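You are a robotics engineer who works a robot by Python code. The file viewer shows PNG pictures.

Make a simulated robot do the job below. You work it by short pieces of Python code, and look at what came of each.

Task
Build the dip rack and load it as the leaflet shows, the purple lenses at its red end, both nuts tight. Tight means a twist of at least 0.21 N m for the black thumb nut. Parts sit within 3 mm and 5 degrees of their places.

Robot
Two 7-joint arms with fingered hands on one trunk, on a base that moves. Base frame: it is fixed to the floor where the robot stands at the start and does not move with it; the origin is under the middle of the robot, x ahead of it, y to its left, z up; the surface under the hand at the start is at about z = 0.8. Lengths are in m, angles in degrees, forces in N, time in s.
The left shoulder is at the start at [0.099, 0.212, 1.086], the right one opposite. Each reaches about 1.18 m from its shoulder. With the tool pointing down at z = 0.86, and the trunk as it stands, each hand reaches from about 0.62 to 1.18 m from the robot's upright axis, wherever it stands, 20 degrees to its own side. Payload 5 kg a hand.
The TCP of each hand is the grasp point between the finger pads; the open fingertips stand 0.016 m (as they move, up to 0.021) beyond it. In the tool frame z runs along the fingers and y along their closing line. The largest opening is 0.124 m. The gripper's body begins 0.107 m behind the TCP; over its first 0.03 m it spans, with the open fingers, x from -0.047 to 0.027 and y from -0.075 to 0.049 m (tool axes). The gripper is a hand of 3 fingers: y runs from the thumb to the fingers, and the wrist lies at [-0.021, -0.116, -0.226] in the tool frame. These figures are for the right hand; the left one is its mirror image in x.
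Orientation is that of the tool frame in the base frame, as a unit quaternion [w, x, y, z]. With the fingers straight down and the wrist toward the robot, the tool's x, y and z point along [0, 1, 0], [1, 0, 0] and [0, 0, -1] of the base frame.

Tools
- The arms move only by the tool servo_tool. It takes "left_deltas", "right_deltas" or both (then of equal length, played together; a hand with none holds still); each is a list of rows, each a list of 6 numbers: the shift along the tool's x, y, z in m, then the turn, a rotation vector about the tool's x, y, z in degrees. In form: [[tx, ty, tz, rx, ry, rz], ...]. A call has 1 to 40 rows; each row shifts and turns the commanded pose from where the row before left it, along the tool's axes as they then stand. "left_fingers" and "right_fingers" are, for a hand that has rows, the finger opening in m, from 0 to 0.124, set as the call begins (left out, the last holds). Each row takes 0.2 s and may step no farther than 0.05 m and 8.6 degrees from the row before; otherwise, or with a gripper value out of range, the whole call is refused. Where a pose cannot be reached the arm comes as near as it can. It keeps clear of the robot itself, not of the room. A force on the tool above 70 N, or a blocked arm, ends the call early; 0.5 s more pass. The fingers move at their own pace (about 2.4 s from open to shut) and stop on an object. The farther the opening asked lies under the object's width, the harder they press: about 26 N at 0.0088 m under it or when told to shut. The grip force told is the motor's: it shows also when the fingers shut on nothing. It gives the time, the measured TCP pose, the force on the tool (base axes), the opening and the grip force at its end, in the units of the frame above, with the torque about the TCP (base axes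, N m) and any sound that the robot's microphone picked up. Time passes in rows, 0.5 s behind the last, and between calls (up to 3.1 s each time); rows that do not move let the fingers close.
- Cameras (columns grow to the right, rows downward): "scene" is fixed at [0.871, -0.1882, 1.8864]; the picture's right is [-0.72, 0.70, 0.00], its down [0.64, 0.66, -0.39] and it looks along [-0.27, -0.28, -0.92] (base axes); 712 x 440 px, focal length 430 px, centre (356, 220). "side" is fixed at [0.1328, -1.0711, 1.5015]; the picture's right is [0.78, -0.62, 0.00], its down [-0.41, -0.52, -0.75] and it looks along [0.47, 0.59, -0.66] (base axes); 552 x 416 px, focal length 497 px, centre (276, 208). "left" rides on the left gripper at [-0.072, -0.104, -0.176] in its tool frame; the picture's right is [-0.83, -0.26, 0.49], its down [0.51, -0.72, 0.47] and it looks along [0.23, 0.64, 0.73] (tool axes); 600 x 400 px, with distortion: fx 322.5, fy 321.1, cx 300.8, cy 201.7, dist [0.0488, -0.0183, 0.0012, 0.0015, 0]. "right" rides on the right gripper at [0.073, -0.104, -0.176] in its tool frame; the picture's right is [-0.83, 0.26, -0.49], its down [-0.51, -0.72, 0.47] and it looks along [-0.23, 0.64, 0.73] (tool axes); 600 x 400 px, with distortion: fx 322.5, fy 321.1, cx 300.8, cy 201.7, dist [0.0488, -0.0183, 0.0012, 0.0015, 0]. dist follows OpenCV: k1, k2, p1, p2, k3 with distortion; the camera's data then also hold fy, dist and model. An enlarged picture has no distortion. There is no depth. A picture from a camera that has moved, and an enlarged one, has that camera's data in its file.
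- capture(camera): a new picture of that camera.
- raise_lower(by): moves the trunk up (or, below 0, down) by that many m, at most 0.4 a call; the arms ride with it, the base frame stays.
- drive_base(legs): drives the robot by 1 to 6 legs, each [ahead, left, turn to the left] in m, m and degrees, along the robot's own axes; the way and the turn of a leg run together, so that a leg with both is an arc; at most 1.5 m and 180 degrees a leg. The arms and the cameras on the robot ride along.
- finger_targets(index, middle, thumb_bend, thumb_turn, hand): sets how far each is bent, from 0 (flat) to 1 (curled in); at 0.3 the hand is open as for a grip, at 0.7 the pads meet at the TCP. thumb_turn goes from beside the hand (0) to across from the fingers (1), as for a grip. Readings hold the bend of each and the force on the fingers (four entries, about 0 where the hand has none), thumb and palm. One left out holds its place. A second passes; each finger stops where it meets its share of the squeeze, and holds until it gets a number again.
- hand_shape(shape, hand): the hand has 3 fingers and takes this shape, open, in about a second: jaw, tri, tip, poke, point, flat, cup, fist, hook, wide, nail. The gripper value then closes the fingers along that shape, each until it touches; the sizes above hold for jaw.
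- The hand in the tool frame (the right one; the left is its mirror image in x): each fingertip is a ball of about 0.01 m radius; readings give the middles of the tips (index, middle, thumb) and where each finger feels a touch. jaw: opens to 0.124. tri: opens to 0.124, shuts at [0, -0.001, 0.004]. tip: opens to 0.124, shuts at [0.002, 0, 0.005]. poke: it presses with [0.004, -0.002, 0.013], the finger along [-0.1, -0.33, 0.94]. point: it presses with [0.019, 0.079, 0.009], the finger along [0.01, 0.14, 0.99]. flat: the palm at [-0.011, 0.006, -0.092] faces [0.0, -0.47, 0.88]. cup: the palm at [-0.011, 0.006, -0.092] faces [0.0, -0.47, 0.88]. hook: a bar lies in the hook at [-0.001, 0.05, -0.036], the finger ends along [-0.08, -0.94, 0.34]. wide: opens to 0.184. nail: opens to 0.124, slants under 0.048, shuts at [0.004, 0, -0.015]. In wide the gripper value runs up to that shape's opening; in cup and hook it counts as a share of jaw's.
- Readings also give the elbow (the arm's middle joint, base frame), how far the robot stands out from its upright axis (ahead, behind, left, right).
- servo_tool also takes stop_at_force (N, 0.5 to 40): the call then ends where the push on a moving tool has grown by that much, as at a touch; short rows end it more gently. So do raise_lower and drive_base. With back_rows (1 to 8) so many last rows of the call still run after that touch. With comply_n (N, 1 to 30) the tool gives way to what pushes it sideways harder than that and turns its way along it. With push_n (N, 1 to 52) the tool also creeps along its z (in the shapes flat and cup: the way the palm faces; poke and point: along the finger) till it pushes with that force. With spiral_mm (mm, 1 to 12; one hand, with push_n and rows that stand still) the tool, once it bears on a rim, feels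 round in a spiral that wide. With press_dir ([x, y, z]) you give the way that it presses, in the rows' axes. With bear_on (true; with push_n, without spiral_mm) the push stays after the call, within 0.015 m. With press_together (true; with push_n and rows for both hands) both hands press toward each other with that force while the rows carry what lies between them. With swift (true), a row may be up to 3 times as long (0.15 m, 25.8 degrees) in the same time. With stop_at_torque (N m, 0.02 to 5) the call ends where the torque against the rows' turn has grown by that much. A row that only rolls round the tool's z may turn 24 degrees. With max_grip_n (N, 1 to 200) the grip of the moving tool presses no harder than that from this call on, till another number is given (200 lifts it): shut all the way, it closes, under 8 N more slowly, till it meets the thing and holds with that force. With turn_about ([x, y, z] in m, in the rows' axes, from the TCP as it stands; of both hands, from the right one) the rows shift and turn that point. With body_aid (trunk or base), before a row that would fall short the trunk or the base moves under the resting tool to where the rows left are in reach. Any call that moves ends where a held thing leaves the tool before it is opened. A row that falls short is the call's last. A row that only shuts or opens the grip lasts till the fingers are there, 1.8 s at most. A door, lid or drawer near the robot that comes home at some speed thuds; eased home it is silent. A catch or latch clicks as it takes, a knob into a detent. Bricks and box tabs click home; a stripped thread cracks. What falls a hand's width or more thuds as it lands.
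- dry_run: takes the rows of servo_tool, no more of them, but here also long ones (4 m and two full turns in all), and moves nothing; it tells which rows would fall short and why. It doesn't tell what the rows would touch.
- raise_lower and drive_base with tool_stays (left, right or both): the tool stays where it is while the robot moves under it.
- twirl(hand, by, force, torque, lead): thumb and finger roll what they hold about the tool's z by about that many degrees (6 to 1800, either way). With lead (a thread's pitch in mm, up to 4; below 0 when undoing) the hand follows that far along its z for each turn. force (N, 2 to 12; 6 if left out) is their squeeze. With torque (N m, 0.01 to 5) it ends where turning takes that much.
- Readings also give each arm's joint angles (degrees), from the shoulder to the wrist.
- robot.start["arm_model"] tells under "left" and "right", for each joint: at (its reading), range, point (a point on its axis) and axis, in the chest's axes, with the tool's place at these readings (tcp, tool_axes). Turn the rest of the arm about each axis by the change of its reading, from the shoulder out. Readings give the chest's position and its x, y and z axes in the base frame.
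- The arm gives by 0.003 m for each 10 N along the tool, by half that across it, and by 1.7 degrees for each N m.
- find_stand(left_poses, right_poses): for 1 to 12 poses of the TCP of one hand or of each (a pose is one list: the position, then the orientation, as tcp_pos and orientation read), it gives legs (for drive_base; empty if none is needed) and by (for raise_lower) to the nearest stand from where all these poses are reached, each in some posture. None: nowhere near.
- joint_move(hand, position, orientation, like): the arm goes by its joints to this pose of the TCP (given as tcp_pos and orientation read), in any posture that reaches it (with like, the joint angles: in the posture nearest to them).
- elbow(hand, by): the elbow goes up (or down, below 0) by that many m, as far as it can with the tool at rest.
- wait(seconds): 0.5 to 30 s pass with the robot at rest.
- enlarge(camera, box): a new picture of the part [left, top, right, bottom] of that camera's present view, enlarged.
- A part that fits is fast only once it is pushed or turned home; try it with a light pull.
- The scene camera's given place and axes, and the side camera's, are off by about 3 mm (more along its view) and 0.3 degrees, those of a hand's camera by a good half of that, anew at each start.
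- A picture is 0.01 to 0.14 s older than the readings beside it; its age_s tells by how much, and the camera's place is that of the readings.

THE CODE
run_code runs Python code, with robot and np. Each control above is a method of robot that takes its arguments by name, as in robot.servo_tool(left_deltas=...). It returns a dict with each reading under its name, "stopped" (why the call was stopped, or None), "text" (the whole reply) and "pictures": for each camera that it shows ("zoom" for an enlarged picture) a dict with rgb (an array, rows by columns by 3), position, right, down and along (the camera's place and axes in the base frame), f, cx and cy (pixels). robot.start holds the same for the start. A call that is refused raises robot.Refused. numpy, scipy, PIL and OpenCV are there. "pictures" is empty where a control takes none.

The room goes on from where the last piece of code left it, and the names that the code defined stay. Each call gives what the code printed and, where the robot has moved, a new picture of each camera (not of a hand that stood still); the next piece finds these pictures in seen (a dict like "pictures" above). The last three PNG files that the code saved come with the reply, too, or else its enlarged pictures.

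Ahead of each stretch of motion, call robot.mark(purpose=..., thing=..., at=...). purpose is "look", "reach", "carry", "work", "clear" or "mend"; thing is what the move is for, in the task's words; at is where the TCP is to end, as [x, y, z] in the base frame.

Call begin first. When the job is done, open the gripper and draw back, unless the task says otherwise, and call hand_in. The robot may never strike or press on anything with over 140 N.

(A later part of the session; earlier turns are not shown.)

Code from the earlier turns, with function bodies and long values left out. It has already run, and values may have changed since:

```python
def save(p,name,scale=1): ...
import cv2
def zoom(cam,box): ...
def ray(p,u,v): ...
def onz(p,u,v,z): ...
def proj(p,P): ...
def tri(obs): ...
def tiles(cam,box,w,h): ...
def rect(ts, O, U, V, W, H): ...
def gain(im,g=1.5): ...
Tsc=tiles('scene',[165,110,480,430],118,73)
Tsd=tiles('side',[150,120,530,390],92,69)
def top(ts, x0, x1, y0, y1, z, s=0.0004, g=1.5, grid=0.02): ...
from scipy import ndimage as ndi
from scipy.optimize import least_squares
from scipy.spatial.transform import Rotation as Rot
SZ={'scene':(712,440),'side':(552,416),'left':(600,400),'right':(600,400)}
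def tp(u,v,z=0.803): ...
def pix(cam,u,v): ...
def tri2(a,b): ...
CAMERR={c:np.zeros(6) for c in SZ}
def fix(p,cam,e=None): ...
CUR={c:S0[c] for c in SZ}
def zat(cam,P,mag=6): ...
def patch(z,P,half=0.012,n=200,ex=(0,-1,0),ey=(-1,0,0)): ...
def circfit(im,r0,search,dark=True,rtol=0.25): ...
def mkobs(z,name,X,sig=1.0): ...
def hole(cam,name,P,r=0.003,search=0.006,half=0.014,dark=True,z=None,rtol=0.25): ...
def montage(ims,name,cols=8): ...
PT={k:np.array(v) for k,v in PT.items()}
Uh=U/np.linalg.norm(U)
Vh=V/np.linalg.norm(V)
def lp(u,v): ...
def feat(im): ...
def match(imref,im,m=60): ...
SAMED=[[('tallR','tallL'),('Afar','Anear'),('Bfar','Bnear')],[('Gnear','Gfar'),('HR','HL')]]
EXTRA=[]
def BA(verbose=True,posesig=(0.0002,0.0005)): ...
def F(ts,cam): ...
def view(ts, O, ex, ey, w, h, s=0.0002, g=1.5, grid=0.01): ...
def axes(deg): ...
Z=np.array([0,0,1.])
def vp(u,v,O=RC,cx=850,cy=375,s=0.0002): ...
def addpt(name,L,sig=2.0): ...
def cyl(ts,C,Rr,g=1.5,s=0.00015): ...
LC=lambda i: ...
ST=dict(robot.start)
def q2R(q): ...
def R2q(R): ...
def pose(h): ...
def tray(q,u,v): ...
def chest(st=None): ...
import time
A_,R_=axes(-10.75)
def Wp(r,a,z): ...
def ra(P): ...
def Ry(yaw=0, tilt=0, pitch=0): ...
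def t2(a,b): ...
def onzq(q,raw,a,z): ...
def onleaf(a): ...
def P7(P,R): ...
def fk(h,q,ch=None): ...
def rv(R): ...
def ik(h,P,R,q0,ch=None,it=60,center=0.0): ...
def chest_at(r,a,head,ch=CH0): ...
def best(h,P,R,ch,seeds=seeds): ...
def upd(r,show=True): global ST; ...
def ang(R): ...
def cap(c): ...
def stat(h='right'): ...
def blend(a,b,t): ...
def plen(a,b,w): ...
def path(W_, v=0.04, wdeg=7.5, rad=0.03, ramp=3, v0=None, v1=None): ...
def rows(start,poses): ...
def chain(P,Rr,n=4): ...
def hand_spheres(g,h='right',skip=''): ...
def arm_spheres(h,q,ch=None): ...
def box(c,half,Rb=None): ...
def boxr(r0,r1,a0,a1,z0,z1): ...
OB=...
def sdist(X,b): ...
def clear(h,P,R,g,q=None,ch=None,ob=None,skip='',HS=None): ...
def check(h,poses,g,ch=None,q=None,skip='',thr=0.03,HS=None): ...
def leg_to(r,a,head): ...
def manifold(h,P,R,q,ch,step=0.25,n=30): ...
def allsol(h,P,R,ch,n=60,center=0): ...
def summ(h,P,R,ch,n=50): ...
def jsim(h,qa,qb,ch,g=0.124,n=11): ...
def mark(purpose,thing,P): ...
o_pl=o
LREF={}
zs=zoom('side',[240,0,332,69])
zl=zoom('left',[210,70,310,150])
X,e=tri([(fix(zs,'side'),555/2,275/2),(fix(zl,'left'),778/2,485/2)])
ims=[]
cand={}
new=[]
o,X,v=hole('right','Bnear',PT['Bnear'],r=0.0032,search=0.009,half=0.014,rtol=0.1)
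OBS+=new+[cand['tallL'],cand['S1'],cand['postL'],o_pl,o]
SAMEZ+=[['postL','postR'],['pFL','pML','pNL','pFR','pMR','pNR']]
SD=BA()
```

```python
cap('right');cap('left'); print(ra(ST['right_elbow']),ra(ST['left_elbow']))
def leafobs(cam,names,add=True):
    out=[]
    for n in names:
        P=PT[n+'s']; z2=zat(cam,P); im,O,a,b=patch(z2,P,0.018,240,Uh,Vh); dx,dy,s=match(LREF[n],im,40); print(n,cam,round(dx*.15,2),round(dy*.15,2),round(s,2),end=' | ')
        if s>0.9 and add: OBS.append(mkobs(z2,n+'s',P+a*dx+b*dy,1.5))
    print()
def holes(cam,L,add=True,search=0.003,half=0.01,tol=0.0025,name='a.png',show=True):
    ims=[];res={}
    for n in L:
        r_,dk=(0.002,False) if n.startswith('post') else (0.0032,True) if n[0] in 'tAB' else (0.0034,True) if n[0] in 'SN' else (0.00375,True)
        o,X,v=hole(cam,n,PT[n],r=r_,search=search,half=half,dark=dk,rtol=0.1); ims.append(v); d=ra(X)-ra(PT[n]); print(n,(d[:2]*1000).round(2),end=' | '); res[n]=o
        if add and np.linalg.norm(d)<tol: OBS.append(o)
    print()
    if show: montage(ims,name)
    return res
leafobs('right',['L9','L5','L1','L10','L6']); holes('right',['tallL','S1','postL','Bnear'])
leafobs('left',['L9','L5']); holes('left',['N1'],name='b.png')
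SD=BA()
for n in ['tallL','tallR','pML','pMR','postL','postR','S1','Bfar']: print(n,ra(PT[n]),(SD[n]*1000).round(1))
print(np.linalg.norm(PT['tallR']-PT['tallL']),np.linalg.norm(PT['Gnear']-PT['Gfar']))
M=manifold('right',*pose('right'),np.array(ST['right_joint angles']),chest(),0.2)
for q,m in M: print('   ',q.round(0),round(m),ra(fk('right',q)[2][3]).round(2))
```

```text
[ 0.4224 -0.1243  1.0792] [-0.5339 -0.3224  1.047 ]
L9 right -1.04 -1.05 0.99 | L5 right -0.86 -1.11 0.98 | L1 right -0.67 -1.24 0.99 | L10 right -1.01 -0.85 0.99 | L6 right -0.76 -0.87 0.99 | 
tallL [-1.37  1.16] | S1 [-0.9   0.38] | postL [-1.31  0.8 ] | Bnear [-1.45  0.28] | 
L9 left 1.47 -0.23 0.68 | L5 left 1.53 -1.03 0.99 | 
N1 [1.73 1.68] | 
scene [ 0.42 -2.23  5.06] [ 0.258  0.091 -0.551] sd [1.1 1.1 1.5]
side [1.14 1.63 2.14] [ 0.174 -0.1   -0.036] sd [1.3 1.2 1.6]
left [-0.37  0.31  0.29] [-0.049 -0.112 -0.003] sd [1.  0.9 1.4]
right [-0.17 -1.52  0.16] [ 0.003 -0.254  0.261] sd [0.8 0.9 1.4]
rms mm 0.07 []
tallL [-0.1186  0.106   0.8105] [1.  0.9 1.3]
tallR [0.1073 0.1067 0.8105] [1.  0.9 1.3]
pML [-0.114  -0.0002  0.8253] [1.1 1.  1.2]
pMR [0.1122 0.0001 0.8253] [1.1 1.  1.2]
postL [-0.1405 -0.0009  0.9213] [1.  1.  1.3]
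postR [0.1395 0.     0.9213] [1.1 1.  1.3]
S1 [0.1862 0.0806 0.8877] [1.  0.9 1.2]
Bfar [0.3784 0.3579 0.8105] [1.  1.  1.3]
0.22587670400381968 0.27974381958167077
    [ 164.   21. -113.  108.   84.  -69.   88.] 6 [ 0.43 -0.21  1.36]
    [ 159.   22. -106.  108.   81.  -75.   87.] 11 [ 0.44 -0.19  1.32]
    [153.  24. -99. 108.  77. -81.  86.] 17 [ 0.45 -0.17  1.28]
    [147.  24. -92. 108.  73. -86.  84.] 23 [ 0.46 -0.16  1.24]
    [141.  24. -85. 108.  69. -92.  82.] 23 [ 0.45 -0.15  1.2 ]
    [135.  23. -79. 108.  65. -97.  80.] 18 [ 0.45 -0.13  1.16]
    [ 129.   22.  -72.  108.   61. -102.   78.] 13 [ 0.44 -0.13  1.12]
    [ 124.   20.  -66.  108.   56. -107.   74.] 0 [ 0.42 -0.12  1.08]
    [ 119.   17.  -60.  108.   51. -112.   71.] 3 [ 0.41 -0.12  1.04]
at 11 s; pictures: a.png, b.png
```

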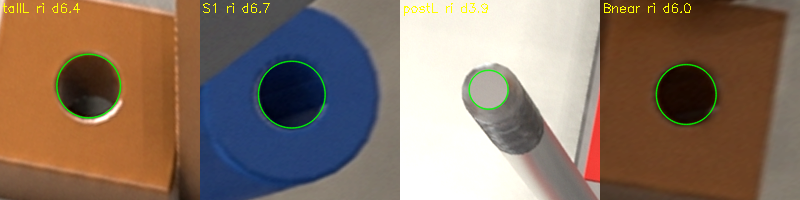

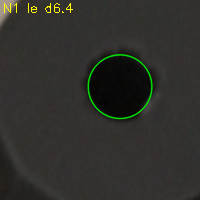

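```python
MOUNT={'right':(np.array([0.073,-0.104,-0.176]),np.array([[-0.83,0.26,-0.49],[-0.51,-0.72,0.47],[-0.23,0.64,0.73]]).T),'left':None}
p,Rm=pose('right'); c=CUR['right']; Rc=np.stack([c['right'],c['down'],c['along']],1); print(Rm.T@(c['position']-p),(Rm.T@Rc).T)
p,Rm=pose('left'); c=CUR['left']; Rc=np.stack([c['right'],c['down'],c['along']],1); print(Rm.T@(c['position']-p),(Rm.T@Rc).T)
TCPinCAM=np.array([0.0014,0.045,0.212])
KERR={}
def BA(verbose=True,posesig=(0.0004,0.002)):
    names=sorted({o['name'] for o in OBS}); cams=list(SZ)
    key=lambda o:(o['cam'],tuple(np.round(o['pose']['position'],4)))
    keys=sorted({key(o) for o in OBS if o['cam'] in('left','right')}); kid={k:i for i,k in enumerate(keys)}; nk=len(keys)
    x0=np.concatenate([np.concatenate([CAMERR[c] for c in cams]),np.concatenate([KERR.get(k,np.zeros(6)) for k in keys]),np.concatenate([PT[n] for n in names])])
    Rs=[]
    for o in OBS:
        a,_,b=np.linalg.svd(np.stack([o['pose']['right'],o['pose']['down'],o['pose']['along']],1)); Rs.append(a@b)
    Rs=np.array(Rs);Ps=np.array([o['pose']['position'] for o in OBS]);ci=np.array([cams.index(o['cam']) for o in OBS]);ki=np.array([kid.get(key(o),-1) for o in OBS]);ni=np.array([names.index(o['name']) for o in OBS])
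    xy=np.array([o['xy'] for o in OBS]); sg=np.array([o['sig'] for o in OBS])
    def f(x,ret=False):
        E=x[:24].reshape(4,6);K=np.vstack([x[24:24+6*nk].reshape(-1,6),np.zeros((1,6))]);X=x[24+6*nk:].reshape(-1,3)
        k=K[ki].copy(); k[:,:3]-=np.cross(k[:,3:],TCPinCAM); e=E[ci]+k
        D=np.einsum('nji,nj->ni',Rs,X[ni]-Ps)-e[:,:3]; D=Rot.from_rotvec(e[:,3:]).inv().apply(D)
        r=(D[:,:2]/D[:,2:]-xy)*D[:,2:]
        if ret: return r
        out=[(r/(0.00008*sg[:,None])).ravel()]
        for i,c in enumerate(cams): out.append(E[i]/(np.array([0.002,0.002,0.004,0.004,0.004,0.004])*(1 if c in('scene','side') else 0.55)))
        out.append((K[:-1]/np.repeat(posesig,3)).ravel()); P=dict(zip(names,X))
        for g in SAMEZ:
            g=[n for n in g if n in P]; out.append(np.array([(P[n][2]-P[g[0]][2])/0.0001 for n in g[1:]]))
        for g in SAMED:
            d=[np.linalg.norm(P[a]-P[b]) for a,b in g if a in P and b in P]; out.append((np.array(d[1:])-d[0])/0.0001 if d else np.zeros(0))
        for fn in EXTRA: out.append(np.atleast_1d(fn(P)))
        out.append((X-x0[24+6*nk:].reshape(-1,3)).ravel()/0.05)
        return np.concatenate(out)
    s=least_squares(f,x0,x_scale=0.001,loss='soft_l1',f_scale=2.5); x=s.x
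    for i,c in enumerate(cams): CAMERR[c]=x[6*i:6*i+6]
    for i,k in enumerate(keys): KERR[k]=x[24+6*i:30+6*i]
    X=x[24+6*nk:].reshape(-1,3); sd_=np.sqrt(np.diag(np.linalg.inv(s.jac.T@s.jac)))
    for n,p in zip(names,X): PT[n]=p
    r=f(x,True)*1000
    if verbose:
        for i,c in enumerate(cams): print(c,(CAMERR[c][:3]*1000).round(2),np.degrees(CAMERR[c][3:]).round(3),'sd',(sd_[6*i:6*i+3]*1000).round(1))
        if verbose>1:
            for k in keys: print('  ',k[0],ra(k[1]).round(2),(KERR[k][:3]*1000).round(2),np.degrees(KERR[k][3:]).round(2))
        print('rms mm',np.sqrt((r**2).mean()).round(3),[(o['name'],o['cam'],a.round(2)) for o,a in zip(OBS,r) if np.abs(a).max()>0.45])
    return {n:sd_[24+6*nk+3*i:24+6*nk+3*i+3] for i,n in enumerate(names)}
_fix0=fix
def fix(p,cam,e=None):
    if e is None:
        e=CAMERR[cam].copy(); k=KERR.get((cam,tuple(np.round(p['position'],4))))
        if k is not None: k=k.copy(); k[:3]-=np.cross(k[3:],TCPinCAM); e=e+k
    return _fix0(p,cam,e)
SD=BA(2)
for n in ['tallL','tallR','pML','pMR','postL','postR','S1','Bfar']: print(n,ra(PT[n]),(SD[n]*1000).round(1))
print(np.linalg.norm(PT['tallR']-PT['tallL']),np.linalg.norm(PT['Gnear']-PT['Gfar']))
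def yawof(a,b):
    d=ra(b)-ra(a); return np.degrees(np.arctan2(d[1],d[0]))
def servo(h,poses,g=None,start=None,hold=0,**kw):
    rws=rows(start or pose(h),poses)+[[0.]*6]*hold
    a={h+'_deltas':rws}; 
    if g is not None: a[h+'_fingers']=float(g)
    r=upd(robot.servo_tool(**a,**kw)); return r
ZT=0.8
c=(PT['tallL']+PT['tallR'])/2; yw=yawof(PT['tallL'],PT['tallR']); print(ra(c),yw)
T1=(c*[1,1,0]+Z*0.905,Ry(yw))
pp=path([pose('right'),(T1[0]+Z*0.03-A_*0.01,T1[1]),T1],v=0.025)
check('right',pp,np.linspace(0.124,0.05,len(pp)))
```

```text
[ 0.0732 -0.1042 -0.1779] [[-0.8306  0.26   -0.4924]
 [-0.5054 -0.7229  0.4711]
 [-0.2335  0.6402  0.7318]]
[-0.0722 -0.104  -0.1753] [[-0.8309 -0.2613  0.4912]
 [ 0.5066 -0.7203  0.4738]
 [ 0.23    0.6426  0.7309]]
scene [ 0.94 -1.98  5.34] [ 0.315  0.06  -0.54 ] sd [1.  1.  1.6]
side [0.87 0.97 1.19] [ 0.105 -0.086 -0.046] sd [1.4 1.2 1.7]
left [-0.06  0.47 -0.14] [-0.05  -0.058  0.015] sd [1.  0.9 1.3]
right [-0.09 -1.54  0.28] [-0.07  -0.192  0.18 ] sd [0.8 0.9 1.3]
   left [-0.24  0.01  1.26] [-0.3   0.17  0.42] [-0.1  -0.01  0.04]
   left [-0.24  0.01  1.25] [ 0.29 -0.1  -0.42] [ 0.07 -0.03 -0.03]
   right [ 0.29 -0.07  1.28] [ 0.25 -0.35 -1.34] [ 0.06 -0.01  0.02]
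   right [-0.07 -0.07  1.21] [-0.38 -0.31  0.49] [-0.08 -0.12  0.17]
   right [-0.07 -0.06  1.21] [0.1 0.5 0.4] [-0.1  -0.02 -0.03]
rms mm 0.043 []
tallL [-0.1177  0.1056  0.8107] [1.  1.  1.3]
tallR [0.1082 0.1061 0.8107] [1.  0.9 1.3]
pML [-0.1132 -0.0006  0.8252] [1.  1.  1.3]
pMR [ 0.1129 -0.0003  0.8253] [1.  0.9 1.3]
postL [-0.1398 -0.001   0.9218] [1.  1.  1.2]
postR [ 0.1403 -0.0005  0.9218] [1.  0.9 1.2]
S1 [0.1868 0.0802 0.8878] [1.  0.9 1.2]
Bfar [0.3793 0.3575 0.8107] [1.1 1.1 1.3]
0.22592305449134445 0.27980476352513833
[-0.0048  0.1058  0.8107] 0.1431195176642932
9 rows; ik err 0.0000 margin 14 q [129.  23. -88. 102.  57. -85.  80.] {}
at 11 s; pictures: none, as the robot has not moved
```

```python
r=robot.capture(camera='right'); print(r['text']); print([k for k in r])
mark('reach','tall comb',T1[0])
r=upd(robot.elbow(hand='right',by=0.12)); stat(); print(ra(ST['right_elbow']))
pp=path([pose('right'),(T1[0]+Z*0.03-A_*0.01,T1[1]),T1],v=0.02)
r=servo('right',pp,g=0.036); stat(); print(ra(ST['right_elbow']),ra(T1[0])); print(r['text'])
```

```text
taken
['stopped', 'text', 'taken', 'pictures']
t 12.9 stopped: None | 
right raz [-0.0014  0.0401  1.0294] ang [ 0.2   0.22 -0.26] F [-0.7 -0.   0.1] M [0.03, -0.01, -0.01] gap 0.1236 grip 0.0 
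   q [139.6, 23.9, -83.6, 108.0, 68.4, -93.3, 82.1] bend [0.3, 0.3, 0.3, 0.97] ff [0.0, 0.0, 0.0, 0.0, 0.0, 0.1] 
   tips [[0.0092, 0.0719, 0.004], [-0.0149, 0.0721, 0.0056], [-0.0001, -0.0716, 0.0019]] jaw
[ 0.4529 -0.1442  1.1936]
t 15.6 stopped: None | right joints allow a turn about the tool's z of: [130.0, -220.0]
right raz [-0.0047  0.1063  0.9064] ang [0.04 0.02 0.16] F [-0.1 -0.2  0.2] M [0.01, -0.02, 0.0] gap 0.0363 grip 0.0 
   q [130.5, 22.8, -89.6, 101.9, 57.9, -84.3, 80.6] bend [0.59, 0.59, 0.58, 1.0] ff [0.0, 0.0, 0.0, 0.0, 0.0, 0.1] 
   tips [[0.0076, 0.027, 0.0049], [-0.0165, 0.0281, 0.0056], [-0.0003, -0.0273, 0.0028]] jaw
[ 0.443  -0.1293  1.1177] [-0.0048  0.1058  0.905 ]
t: 15.6
left_tcp_pos: [0.7034, -0.0289, 1.0791]
left_orientation: [-0.001, 0.707, 0.707, -0.001]
left_contact_force: [0.8, 0.3, -0.8]
left_moment: [-0.01, -0.03, 0.02]
left_finger_gap: 0.1239
left_finger_force: 0.0
left_shape: jaw
left_bend: [0.3, 0.3, 0.3, 0.97]
left_finger forces: [0.0, 0.0, 0.0, 0.1, 0.0, 0.0]
left_fingertips: [[-0.0093, 0.0708, 0.0041], [0.0162, 0.0716, 0.0054], [0.0, -0.0719, 0.0019]]
left_joint angles: [111.7, 59.6, -42.1, 102.8, 62.1, -99.3, 39.6]
left_elbow: [0.3321, 0.2501, 1.0471]
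right_tcp_pos: [0.6547, -0.3494, 0.9064]
right_orientation: [-0.001, 0.77, 0.638, 0.001]
right_contact_force: [-0.2, 0.1, 0.2]
right_moment: [0.01, -0.02, 0.0]
right_finger_gap: 0.0363
right_finger_force: 0.0
right_shape: jaw
right_bend: [0.59, 0.59, 0.58, 1.0]
right_finger forces: [0.0, 0.0, 0.0, 0.0, 0.0, 0.1]
right_fingertips: [[0.0076, 0.027, 0.0049], [-0.0165, 0.0281, 0.0056], [-0.0003, -0.0273, 0.0028]]
right_joint angles: [130.5, 22.8, -89.6, 101.9, 57.9, -84.3, 80.6]
right_elbow: [0.3398, -0.7453, 1.1177]
right joints allow a turn about the tool's z of: [130.0, -220.0]
trunk travel left (down, up): [-0.275, 0.289]
robot x, y, heading: [-0.1351, -0.2844, -10.8]
stands out: [0.868, 0.297, 0.706, 0.432]
chest position: [-0.0525, -0.3013, 1.0971]
chest axes: [[0.7926, -0.1509, -0.5909], [0.187, 0.9824, 0.0], [0.5804, -0.1104, 0.8068]]
at 16 s; pictures: scene, right, side
```

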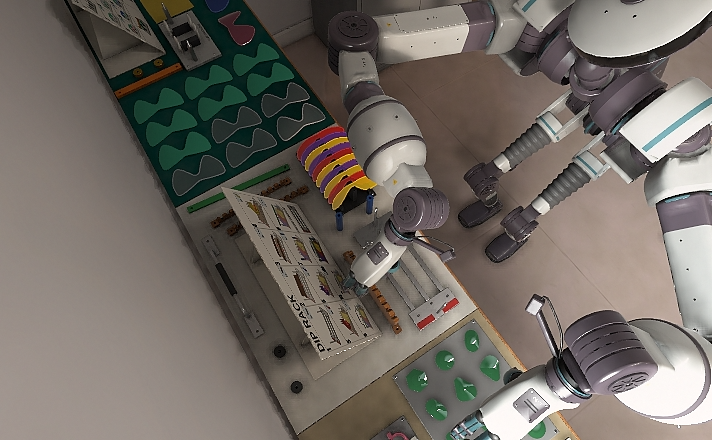

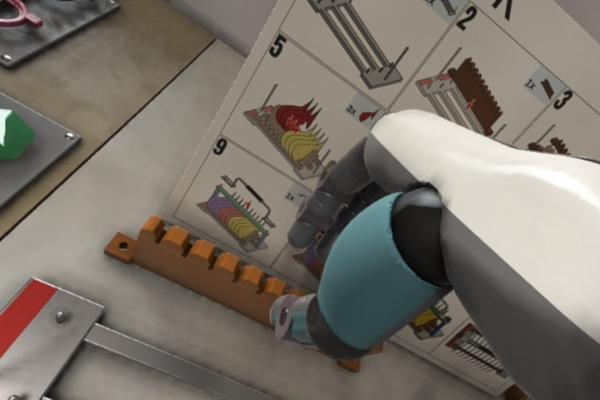

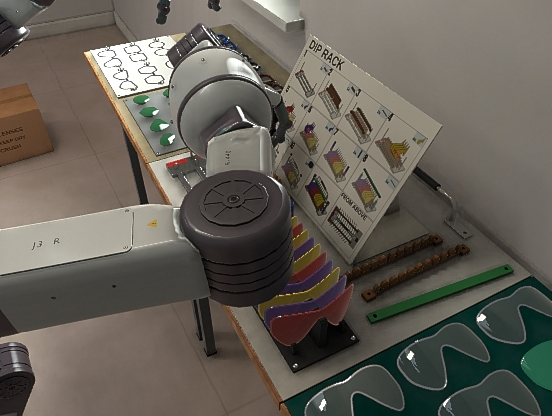

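```python
leafobs('right',['L9','L5']); holes('right',['tallL','tallR'],add=False)
def tiptop(cam,n,**k):
    return hole(cam,n,PT[n],r=0.001,search=0.002,half=0.006,dark=None)
z1=zat('right',PT['pFL']); im,O,a,b=patch(z1,PT['pFL'],0.008,400); cv2.drawMarker(im,(200,200),(0,255,0),0,20)
z2=zat('scene',pose('right')[0]+Z*0.04); p,Rm=pose('right')
im2=view([fix(z2,'scene')],p+Rm@np.array([0.02,0,-0.05]),Rm[:,1],-Rm[:,2],0.16,0.16,s=0.0002,g=2)
montage([gain(im),im2],'b.png')
save(zoom('right',[230,130,430,380]),'c.png',2)
```

```text
L9 right 0.13 -0.33 0.69 | L5 right 1.17 4.34 0.0 | 
tallL [0.23 0.67] | tallR [-3.45  2.35] |
at 16 s; pictures: a.png, b.png, c.png
```

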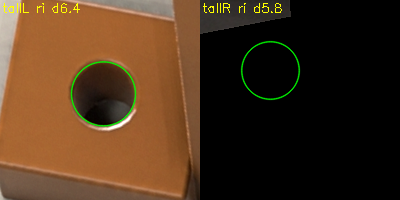

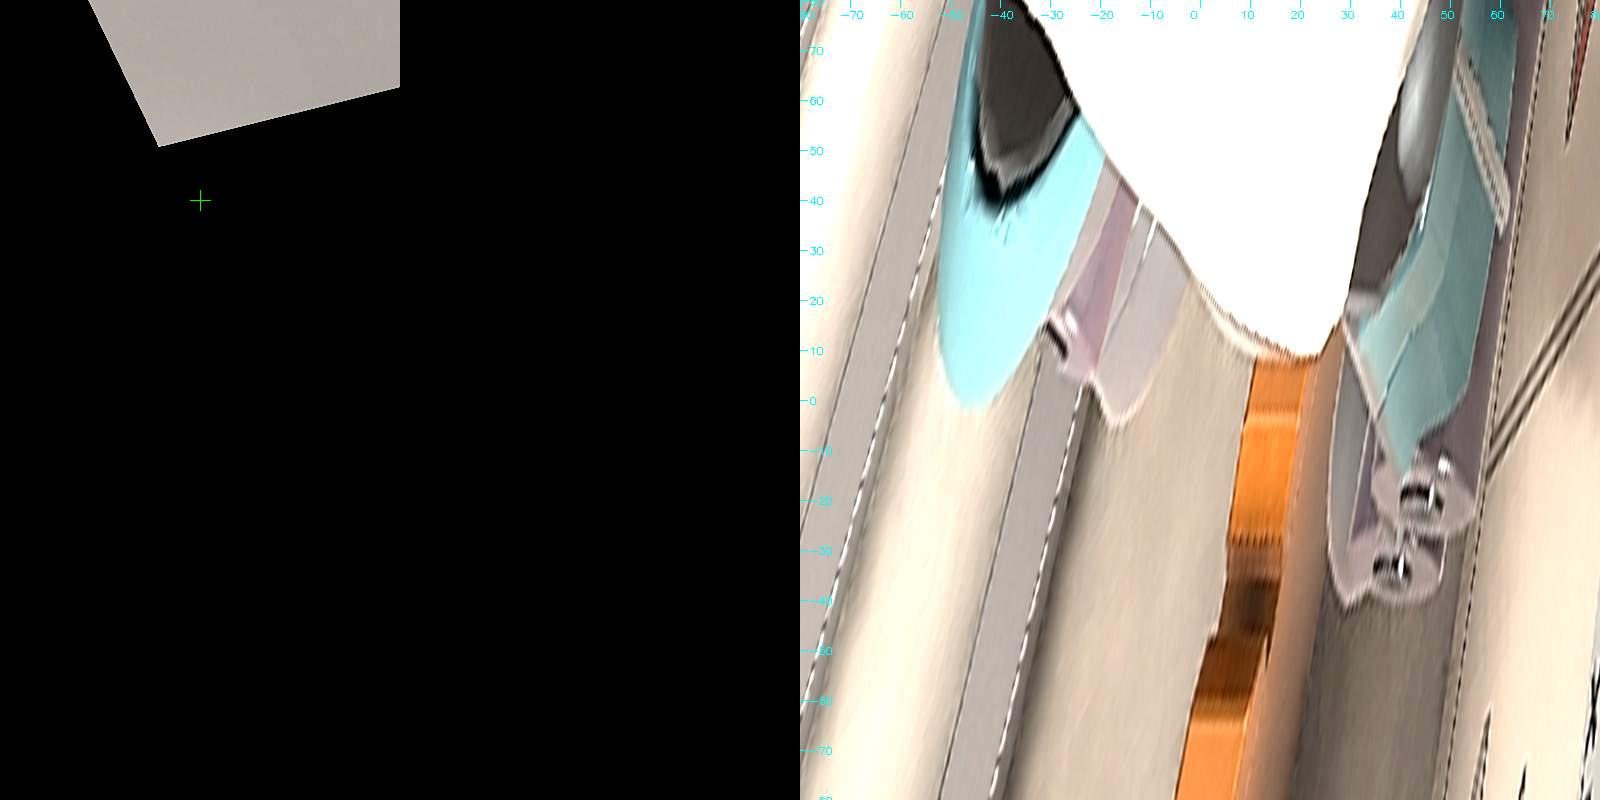

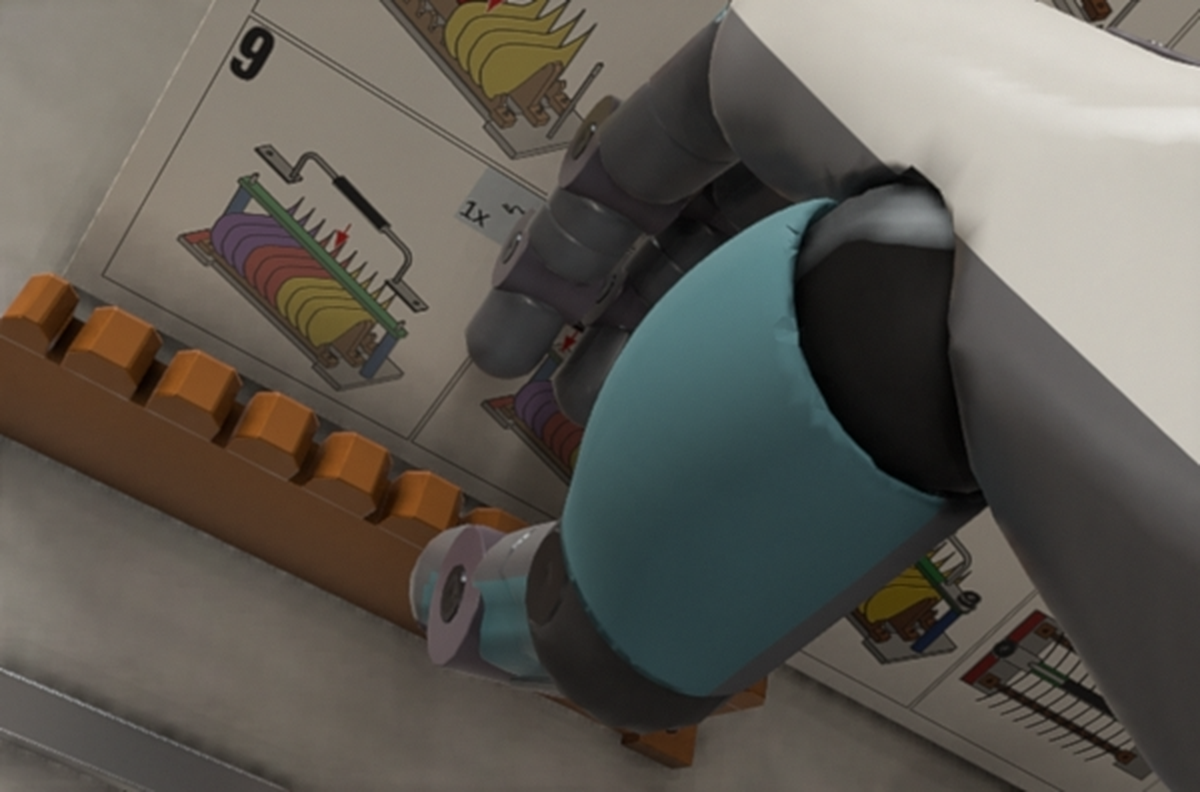

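```python
_upd0=upd
def upd(r,show=True):
    _upd0(r,show)
    for c in('right','left'): cap(c)
    return r
print(list(r['pictures']) if 'pictures' in r else None)
cap('right'); zz=zoom('right',[230,130,430,380]); p,Rm=pose('right')
Oc=p+Rm@np.array([0.02,0,-0.05]); q2=fix(z2,'scene')
for n,a,b in [('iPIP',(621,496),(590,135)),('iDIP',(592,570),(512,248)),('tIP',(255,342),(453,593))]:
    X=Oc+Rm[:,1]*(a[0]-400)*0.0002+Rm[:,2]*(a[1]-400)*0.0002
    X,e=tri([(q2,*proj(q2,X)),(fix(zz,'right'),b[0]/2,b[1]/2)]); print(n,Rm.T@(X-p),e)
o,d=ray(fix(zz,'right'),543/2,590/2); o=Rm.T@(o-p);d=Rm.T@d; print('tMCP',o+d*(0.014-o[0])/d[0])
leafobs('right',['L9','L5']); holes('right',['tallL'])
z1=zat('right',PT['pFL']); im,O,a,b=patch(z1,PT['pFL'],0.008,400); im=gain(im).copy(); cv2.drawMarker(im,(200,200),(0,255,0),0,20); montage([im],'b.png')
```

```text
[]
iPIP [ 0.0223  0.046  -0.0437] [0.1, 0.1]
iDIP [ 0.0191  0.0377 -0.0114] [0.0, 0.0]
tIP [ 0.0112 -0.039  -0.0184] [0.4, 0.4]
tMCP [ 0.014  -0.0487 -0.0572]
L9 right 0.14 -0.32 0.99 | L5 right 0.14 0.02 0.99 | 
tallL [0.26 0.67] |
at 16 s; pictures: a.png, b.png
```

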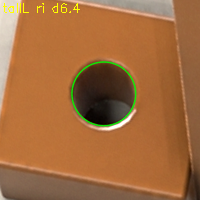

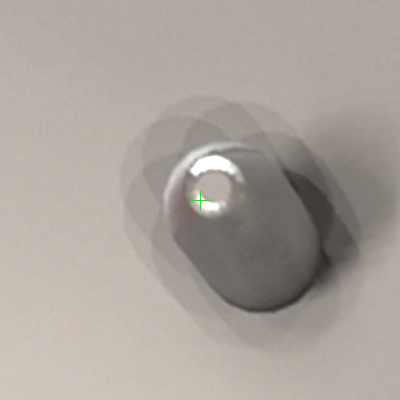

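```python
JC=dict(i=[(.012,.036,-.097),(.0105,.0425,-.043),(.009,.027,-.010),(.008,.010,.005)],m=[(-.016,.047,-.102),(-.0165,.057,-.042),(-.0165,.031,-.009),(-.016,.010,.005)],t=[(0,-.035,-.11),(0,-.047,-.058),(0,-.029,-.017),(0,-.011,.004)])
SD=BA(False)
p,Rm=pose('right'); G=(p*[1,1,0]+Z*0.8555,Rm)
mark('reach','tall comb',G[0])
r=servo('right',path([(p,Rm),G],v=0.015,ramp=2)); stat()
r=upd(robot.servo_tool(right_deltas=[[0]*6]*2,right_fingers=0.0)); stat()
```

```text
t 17.1 stopped: None | right joints allow a turn about the tool's z of: [110.0, -220.0]
right raz [-0.0039  0.1068  0.8547] ang [0.04 0.02 0.16] F [ 0.2 -0.5  0.7] M [0.02, -0.01, -0.01] gap 0.0368 grip 0.0 
   q [127.0, 22.9, -91.8, 102.1, 53.9, -82.1, 82.3] bend [0.59, 0.59, 0.58, 1.0] ff [0.0, 0.0, 0.0, 0.0, 0.0, 0.0] 
   tips [[0.0076, 0.027, 0.0049], [-0.0153, 0.0281, 0.0047], [0.0005, -0.0289, 0.0034]] jaw
t 19.0 stopped: None | right joints allow a turn about the tool's z of: [110.0, -220.0]
right raz [-0.0039  0.1067  0.8547] ang [0.04 0.09 0.07] F [ 0.6 -0.2 -0.3] M [-0.02, -0.02, 0.02] gap 0.0068 grip 25.6 
   q [127.0, 22.9, -91.8, 102.1, 53.9, -82.1, 82.4] bend [0.7, 0.69, 0.67, 1.0] ff [15.5, 8.7, 0.1, 0.0, 24.2, 0.1] 
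   tips [[0.0083, 0.0106, 0.0047], [-0.0147, 0.0118, 0.0053], [0.0003, -0.0145, 0.0024]] jaw
at 19 s; pictures: scene, right, side
```

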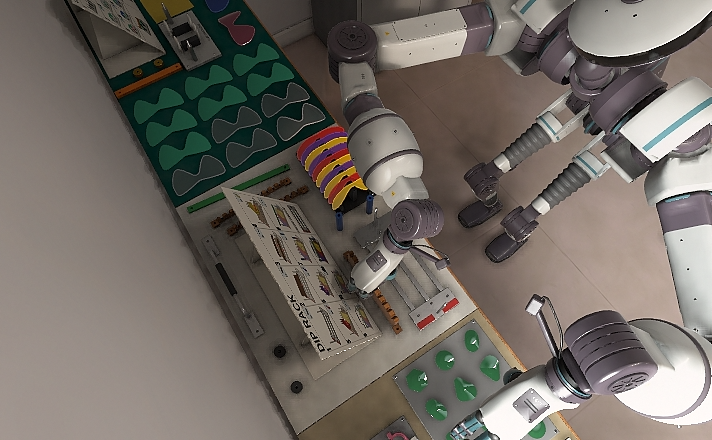

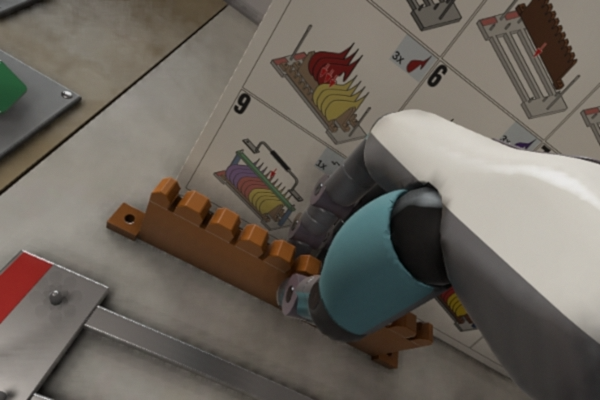

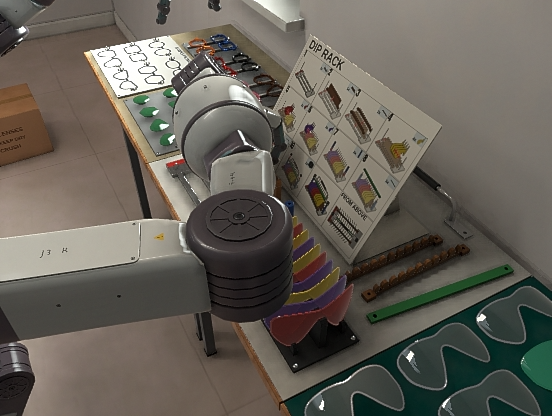

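```python
from scipy.spatial import ConvexHull
class Model:
    def __init__(s): s.pieces=[];s.pts=[];s.tan=[];s.cyl=[]
    def solid(s,Vv):
        e=ConvexHull(np.array(Vv,float)).equations; s.pieces.append(np.unique(e.round(7),axis=0))
    def edge(s,a,b,step=0.003,m=0.0008):
        a=np.array(a,float);b=np.array(b,float);L=np.linalg.norm(b-a)
        if L<2.2*m: return
        t=(b-a)/L; n=max(1,int(L/step))
        for u in (np.arange(n)+0.5)/n: s.pts.append(a+t*(m+(L-2*m)*u));s.tan.append(t)
    def prism(s,poly,y0,y1,skip=(),step=0.003,cross=None):
        n=len(poly); s.solid([(x,y,z) for x,z in poly for y in(y0,y1)])
        for i,(x,z) in enumerate(poly):
            x2,z2=poly[(i+1)%n]
            if i not in skip:
                for y in(y0,y1): s.edge((x,y,z),(x2,y,z2),step)
            if cross is None or i in cross: s.edge((x,y0,z),(x,y1,z),step)
    def box(s,x0,x1,y0,y1,z0,z1,**k): s.prism([(x0,z0),(x1,z0),(x1,z1),(x0,z1)],y0,y1,**k)
    def circle(s,c,r,n=16):
        for a in np.arange(n)*2*np.pi/n: s.pts.append(np.array(c)+r*np.array([np.cos(a),np.sin(a),0]));s.tan.append(np.array([-np.sin(a),np.cos(a),0]))
    def cylinder(s,p0,p1,r,n=8,solid=True):
        p0=np.array(p0,float);p1=np.array(p1,float);s.cyl.append((p0,p1,r,n))
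        if solid:
            t=(p1-p0)/np.linalg.norm(p1-p0);u=np.cross(t,[0.3,1,0.1]);u/=np.linalg.norm(u);v=np.cross(t,u)
            s.solid([p+0.97*r*(np.cos(a)*u+np.sin(a)*v) for p in(p0,p1) for a in np.arange(12)*np.pi/6])
    def samples(s,eye):
        P=list(s.pts);T=list(s.tan)
        for p0,p1,r,n in s.cyl:
            t=(p1-p0)/np.linalg.norm(p1-p0)
            for u in (np.arange(n)+0.5)/n:
                c=p0+(p1-p0)*u; d=np.cross(t,eye-c);d/=np.linalg.norm(d); P+=[c+d*r,c-d*r];T+=[t,t]
        return np.array(P),np.array(T)
    def hits(s,P,eye,eps=0.00015):
        D=eye-P; hit=np.zeros(len(P),bool)
        for E in s.pieces:
            num=-(P@E[:,:3].T+E[:,3]+eps); den=D@E[:,:3].T
            with np.errstate(divide='ignore',invalid='ignore'): t=num/den
            lo=np.where(den<0,t,-np.inf).max(1); hi=np.where(den>0,t,np.inf).min(1)
            hit|=(np.maximum(lo,0)<np.minimum(hi,1))&~((np.abs(den)<1e-12)&(num<0)).any(1)
        return hit
def comb(w,hb,hs,ht,slot,ch,tw=0.0085,end=0.103):
    m=Model(); m.box(-end,end,-w,w,0,hb,skip=(2,),cross=(0,1),step=0.006)
    for k in range(11):
        x0=max(-end,-0.11+0.02*k+slot/2);x1=min(end,-0.09+0.02*k-slot/2); c0=ch;c1=ch
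        m.prism([(x0,hb),(x1,hb),(x1,hs),(x1-c1,ht),(x0+c0,ht),(x0,hs)],-w,w,skip=(0,),cross=(2,3,4,5),step=0.004)
    for sg in(-1,1):
        m.box(min(sg*end,sg*0.123),max(sg*end,sg*0.123),-tw,tw,0,0.010); m.circle((sg*0.113,0,0.010),0.00315)
    return m
M_tall=comb(0.006,0.055,0.0645,0.0695,0.0036,0.0042); M_low=comb(0.004,0.010,0.019,0.025,0.006,0.004)
M_rack=Model()
for sg in(-1,1):
    M_rack.box(min(sg*0.102,sg*0.152),max(sg*0.102,sg*0.152),-0.0615,0.0615,-0.01,0,step=0.005)
    M_rack.cylinder((sg*0.14,0,0.003),(sg*0.14,0,0.108),0.0029,n=14); M_rack.circle((sg*0.14,0,0.1112),0.002,8)
    for y,dx in((0,0),(0.045,-0.0074),(-0.045,-0.0074)):
        M_rack.cylinder((sg*0.113+dx,y,0.001),(sg*0.113+dx,y,0.009),0.0025,n=3)
for y in(0,0.045,-0.045): M_rack.box(-0.102,0.102,y-0.0055,y+0.0055,-0.01,0,skip=(1,3),cross=(),step=0.008)
def frame(r,a,z,yaw=0): return Wp(r,a,z),Rot.from_rotvec(Z*np.radians(yaw)).as_matrix()@np.stack([R_,A_,Z],1)
def fr2(Pa,Pb,z):
    c=ra((Pa+Pb)/2); return frame(c[0],c[1],z,yawof(Pa,Pb))
def desc(T):
    e=Rot.from_matrix(np.stack([R_,A_,Z],1).T@T[1]).as_euler('ZYX',degrees=True); return 'raz %s mm  yaw %.2f pitch %.2f roll %.2f'%((ra(T[0])*1000).round(2),*e)
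def handmask(cam,P,eye,hands):
    hit=np.zeros(len(P),bool)
    for h,S in hands:
        D=eye-P;L=np.linalg.norm(D,axis=1);D=D/L[:,None]
        for c in S:
            d=c[:3]-P;t=(d*D).sum(1); hit|=(t>0)&(t<L-0.03)&(np.linalg.norm(d-D*t[:,None],axis=1)<c[3])
    return hit
def handS(h,grow=0.002):
    p,R=pose(h); S,N=hand_spheres(min(0.124,ST[h+'_finger_gap']),h); S=S[[n!='cam' for n in N]]; S=np.hstack([p+S[:,:3]@R.T,S[:,3:]+grow])
    S2,_=arm_spheres(h,ST[h+'_joint angles']); return h,np.vstack([S,S2])
def cover(cam,P,mag):
    W,H=SZ[cam]; w=int(W/mag);h=int(H/mag); q=fix(CUR[cam],cam); uv=proj(q,P); uv=uv[((P-q['position'])@q['along']>0.02)]
    uv=uv[(uv[:,0]>3)&(uv[:,0]<W-3)&(uv[:,1]>3)&(uv[:,1]<H-3)]; out=[]
    while len(uv)>3 and len(out)<16:
        bs=None
        for u,v in uv[::max(1,len(uv)//60)]:
            for fx in(0.12,0.5,0.88):
                for fy in(0.15,0.5,0.85):
                    x0=int(np.clip(u-fx*w,0,W-w));y0=int(np.clip(v-fy*h,0,H-h)); mx=0.07*w;my=0.08*h
                    k=(uv[:,0]>x0+(mx if x0>0 else 0))&(uv[:,0]<x0+w-(mx if x0<W-w else 0))&(uv[:,1]>y0+(my if y0>0 else 0))&(uv[:,1]<y0+h-(my if y0<H-h else 0))
                    if bs is None or k.sum()>bs[0]: bs=(k.sum(),x0,y0,k)
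        if bs[0]<3: break
        z=zoom(cam,[bs[1],bs[2],bs[1]+w,bs[2]+h]); z['cam']=cam; out.append(z); uv=uv[~bs[3]]
    return out
def prep(z):
    if 'lg' not in z: z['lg']=ndi.gaussian_filter(np.log(z['rgb'].astype(np.float32)+20),(1,1,0))
    return z
def move6(T,x): return T[0]+x[:3],Rot.from_rotvec(x[3:]).as_matrix()@T[1]
def visible(items,i,cam,eye,hands):
    m,T=items[i][:2]; P,Tn=m.samples(T[1].T@(eye-T[0])); X=T[0]+P@T[1].T; hit=handmask(cam,X,eye,hands)
    for it in items:
        m2,T2=it[:2]; hit|=m2.hits((X-T2[0])@T2[1],T2[1].T@(eye-T2[0]))
    return P[~hit],Tn[~hit]
def fit(items,cams,pics=None,search=(0.004,0.002,0.001,0.0006),name='a.png',hands=None,mag=None,camfree=True,quiet=False):
    # items: [model, pose, prior]; prior None = fixed and used, 'occ' = only hides, else (sig_pos,sig_rot) scalars or 3-vectors (base axes)
    items=[list(it) for it in items]; hands=[handS('right'),handS('left')] if hands is None else hands
    use=[i for i,it in enumerate(items) if not isinstance(it[2],str)]; free=[i for i in use if items[i][2] is not None]
    if pics is None:
        pics={}
        for c in cams:
            eye=fix(CUR[c],c)['position']; X=np.vstack([items[i][1][0]+visible(items,i,c,eye,hands)[0]@items[i][1][1].T for i in use])
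            pics[c]=cover(c,X,(mag or {}).get(c,6 if c in('scene','side') else 3))
    cams=[c for c in cams if pics[c]]
    hc=[c for c in cams if c in('left','right') and camfree]; T0=[it[1] for it in items]; x=np.zeros(6*(len(free)+len(hc)))
    def state(x):
        Ts=[move6(T0[i],x[6*free.index(i):6*free.index(i)+6]) if i in free else T0[i] for i in range(len(items))]; Q={}
        for c in cams:
            e=CAMERR[c].copy()
            if c in hc: k=x[6*(len(free)+hc.index(c)):][:6].copy(); k[:3]-=np.cross(k[3:],TCPinCAM); e=e+k
            Q[c]=_fix0(pics[c][0],c,e)
        return Ts,Q
    for sr in search:
        Ts,Q=state(x); cur=[[it[0],T,it[2]] for it,T in zip(items,Ts)]; meas=[]
        for c in cams:
            q=Q[c]; Rc=np.stack([q['right'],q['down'],q['along']],1)
            for i in use:
                P,Tn=visible(cur,i,c,q['position'],hands)
                if not len(P): continue
                D=(Ts[i][0]+P@Ts[i][1].T-q['position'])@Rc; D2=D+Tn@Ts[i][1].T@Rc*0.001
                xy=D[:,:2]/D[:,2:]; t=D2[:,:2]/D2[:,2:]-xy; tl=np.linalg.norm(t,axis=1); ok=(tl*D[:,2]>0.00025)&(D[:,2]>0.02); t/=tl[:,None]+1e-12; n=np.stack([-t[:,1],t[:,0]],1)
                mg=np.array([np.minimum(np.minimum(z['cx']+z['f']*xy[:,0],z['rgb'].shape[1]-z['cx']-z['f']*xy[:,0]),np.minimum(z['cy']+z['f']*xy[:,1],z['rgb'].shape[0]-z['cy']-z['f']*xy[:,1])) for z in pics[c]])
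                for j,z in enumerate(pics[c]):
                    k=ok&(mg.argmax(0)==j)&(mg[j]>6)
                    if not k.any(): continue
                    prep(z); uv=xy[k]*z['f']+[z['cx'],z['cy']]-0.5; sp=np.maximum(2.5,sr/D[k,2]*z['f']); ns=int(np.ceil(sp.max()))+2; ss=np.arange(-ns,ns+1.)
                    G=uv[:,None,None]+n[k][:,None,None]*ss[None,:,None,None]+t[k][:,None,None]*np.array([-2.,0,2])[None,None,:,None]
                    I=np.stack([ndi.map_coordinates(z['lg'][...,ch],[G[...,1],G[...,0]],order=1,mode='nearest').mean(2) for ch in range(3)],-1)
                    g=np.linalg.norm(np.gradient(I,axis=1),axis=2); pk=np.zeros_like(g,bool); pk[:,1:-1]=(g[:,1:-1]>=g[:,:-2])&(g[:,1:-1]>g[:,2:])
                    sc_=np.where(pk&(np.abs(ss)[None]<=sp[:,None]),np.sqrt(g)*np.exp(-0.5*(ss[None]/(0.8*sp[:,None]))**2),0); b=sc_.argmax(1); ar=np.arange(len(b)); good=(sc_[ar,b]>0)&(g[ar,b]>0.025)
                    b=np.clip(b,1,len(ss)-2); off=ss[b]+0.5*(g[ar,b-1]-g[ar,b+1])/(g[ar,b-1]-2*g[ar,b]+g[ar,b+1]-1e-9)
                    if good.any(): meas.append((c,i,P[k][good],n[k][good],(xy[k]+n[k]*off[:,None]/z['f'])[good],D[k,2][good]))
        def f(x,sep=False):
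            Ts,Q=state(x); out=[]
            for c,i,P,n,xy,d in meas:
                q=Q[c]; D=(Ts[i][0]+P@Ts[i][1].T-q['position'])@np.stack([q['right'],q['down'],q['along']],1)
                out.append(((D[:,:2]/D[:,2:]-xy)*n).sum(1)*d/(0.0002 if c in('left','right') else 0.0003))
            if sep: return out
            r=np.concatenate(out); cs=max(1,sr/0.0008); r=np.sign(r)*cs*np.sqrt(np.log1p((r/cs)**2))*0.5
            pr=[x[6*j:6*j+6]/np.concatenate([np.ones(3)*items[i][2][0],np.ones(3)*items[i][2][1]]) for j,i in enumerate(free)]+[x[6*(len(free)+j):][:6]/np.repeat([0.0006,0.0025],3) for j in range(len(hc))]
            return np.concatenate([r]+pr)
        if len(x): s=least_squares(f,x,x_scale=0.001,max_nfev=25); x=s.x
    Ts,Q=state(x); rs=f(x,True); info={}
    for (c,i,*_),r in zip(meas,rs): info.setdefault((c,i),[]).append(r*(0.2 if c in('left','right') else 0.3))
    cur=[[it[0],T,it[2]] for it,T in zip(items,Ts)]; ims=[]
    for c in cams:
        q=Q[c]; X=np.vstack([Ts[i][0]+visible(cur,i,c,q['position'],hands)[0]@Ts[i][1].T for i in use]); D=(X-q['position'])@np.stack([q['right'],q['down'],q['along']],1); xy=D[:,:2]/D[:,2:]
        f0=pics[c][0]['f']; lo=np.min([[-z['cx']/z['f'],-z['cy']/z['f']] for z in pics[c]],0); hi=np.max([[(z['rgb'].shape[1]-z['cx'])/z['f'],(z['rgb'].shape[0]-z['cy'])/z['f']] for z in pics[c]],0)
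        lo=np.maximum(lo,xy.min(0)-0.03);hi=np.minimum(hi,xy.max(0)+0.03); f0=min(f0*1.5,(1500 if len(cams)==1 else 950)/(hi-lo)[0],1000/(hi-lo)[1]); W_,H_=((hi-lo)*f0).astype(int)
        Rc=np.stack([q['right'],q['down'],q['along']],1); zs=[dict(z,**{k:q[k] for k in('position','right','down','along')}) for z in pics[c]]
        im=gain(rect(zs,q['position']+Rc@[lo[0],lo[1],1],Rc[:,0]/f0,Rc[:,1]/f0,W_,H_),1.6).copy()
        for u,v in (xy-lo)*f0:
            if 0<=u<W_ and 0<=v<H_: cv2.circle(im,(int(u*16),int(v*16)),16,(0,255,0),-1,cv2.LINE_AA,4)
        ims.append(im)
    if name: montage(ims,name,2)
    FIT.clear(); FIT.update(pics=pics,Q=Q,x=x,hc=hc,meas=meas,rs=rs)
    if not quiet:
        print({k:(len(np.concatenate(v)),round(float(np.median(np.abs(np.concatenate(v)))),2)) for k,v in info.items()})
        if len(x): sd_=np.sqrt(np.diag(np.linalg.inv(s.jac.T@s.jac)))
        for j,i in enumerate(free): print('item',i,desc(Ts[i]),'sd',(sd_[6*j:6*j+3]*1000).round(2),np.degrees(sd_[6*j+3:6*j+6]).round(2))
    for j,c in enumerate(hc):
        k=x[6*(len(free)+j):][:6]; Rc=np.stack([pics[c][0][a] for a in('right','down','along')],1); p,R=pose(c)
        FIT['tcp_'+c]=(p+Rc@k[:3],Rot.from_rotvec(Rc@k[3:]).as_matrix()@R)
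        if not quiet: print(c,'true - read: raz',np.round([1000*(Rc@k[:3])@v for v in(R_,A_,Z)],2),'rot',np.round([np.degrees(Rc@k[3:])@v for v in(R_,A_,Z)],2))
    return Ts
FIT={}
T_rack=fr2(PT['postL'],PT['postR'],PT['tallL'][2]); T_tall=fr2(PT['tallL'],PT['tallR'],PT['tallL'][2]-0.01); print(desc(T_rack),desc(T_tall))
for t in Tsc: t['cam']='scene'
t0=time.time()
Ts=fit([(M_rack,T_rack,(0.002,0.01)),(M_tall,T_tall,(0.002,0.01))],['scene','side'],pics={'scene':Tsc,'side':Tsd},hands=[],search=(0.002,0.001,0.0006)); print(time.time()-t0)
```

```text
raz [  0.24  -0.8  810.5 ] mm  yaw 0.08 pitch 0.00 roll 0.00 raz [ -4.74 105.89 800.5 ] mm  yaw 0.12 pitch 0.00 roll 0.00
{('scene', 0): (476, 0.24), ('scene', 1): (342, 0.18), ('side', 0): (473, 0.18), ('side', 1): (333, 0.2)}
item 0 raz [  0.15  -0.59 809.56] mm  yaw 0.06 pitch -0.08 roll -0.04 sd [0.04 0.06 0.09] [0.04 0.06 0.02]
item 1 raz [ -4.73 105.99 800.44] mm  yaw 0.09 pitch 0.01 roll 0.15 sd [0.08 0.08 0.09] [0.06 0.09 0.03]
7.144282102584839
at 19 s; pictures: a.png
```

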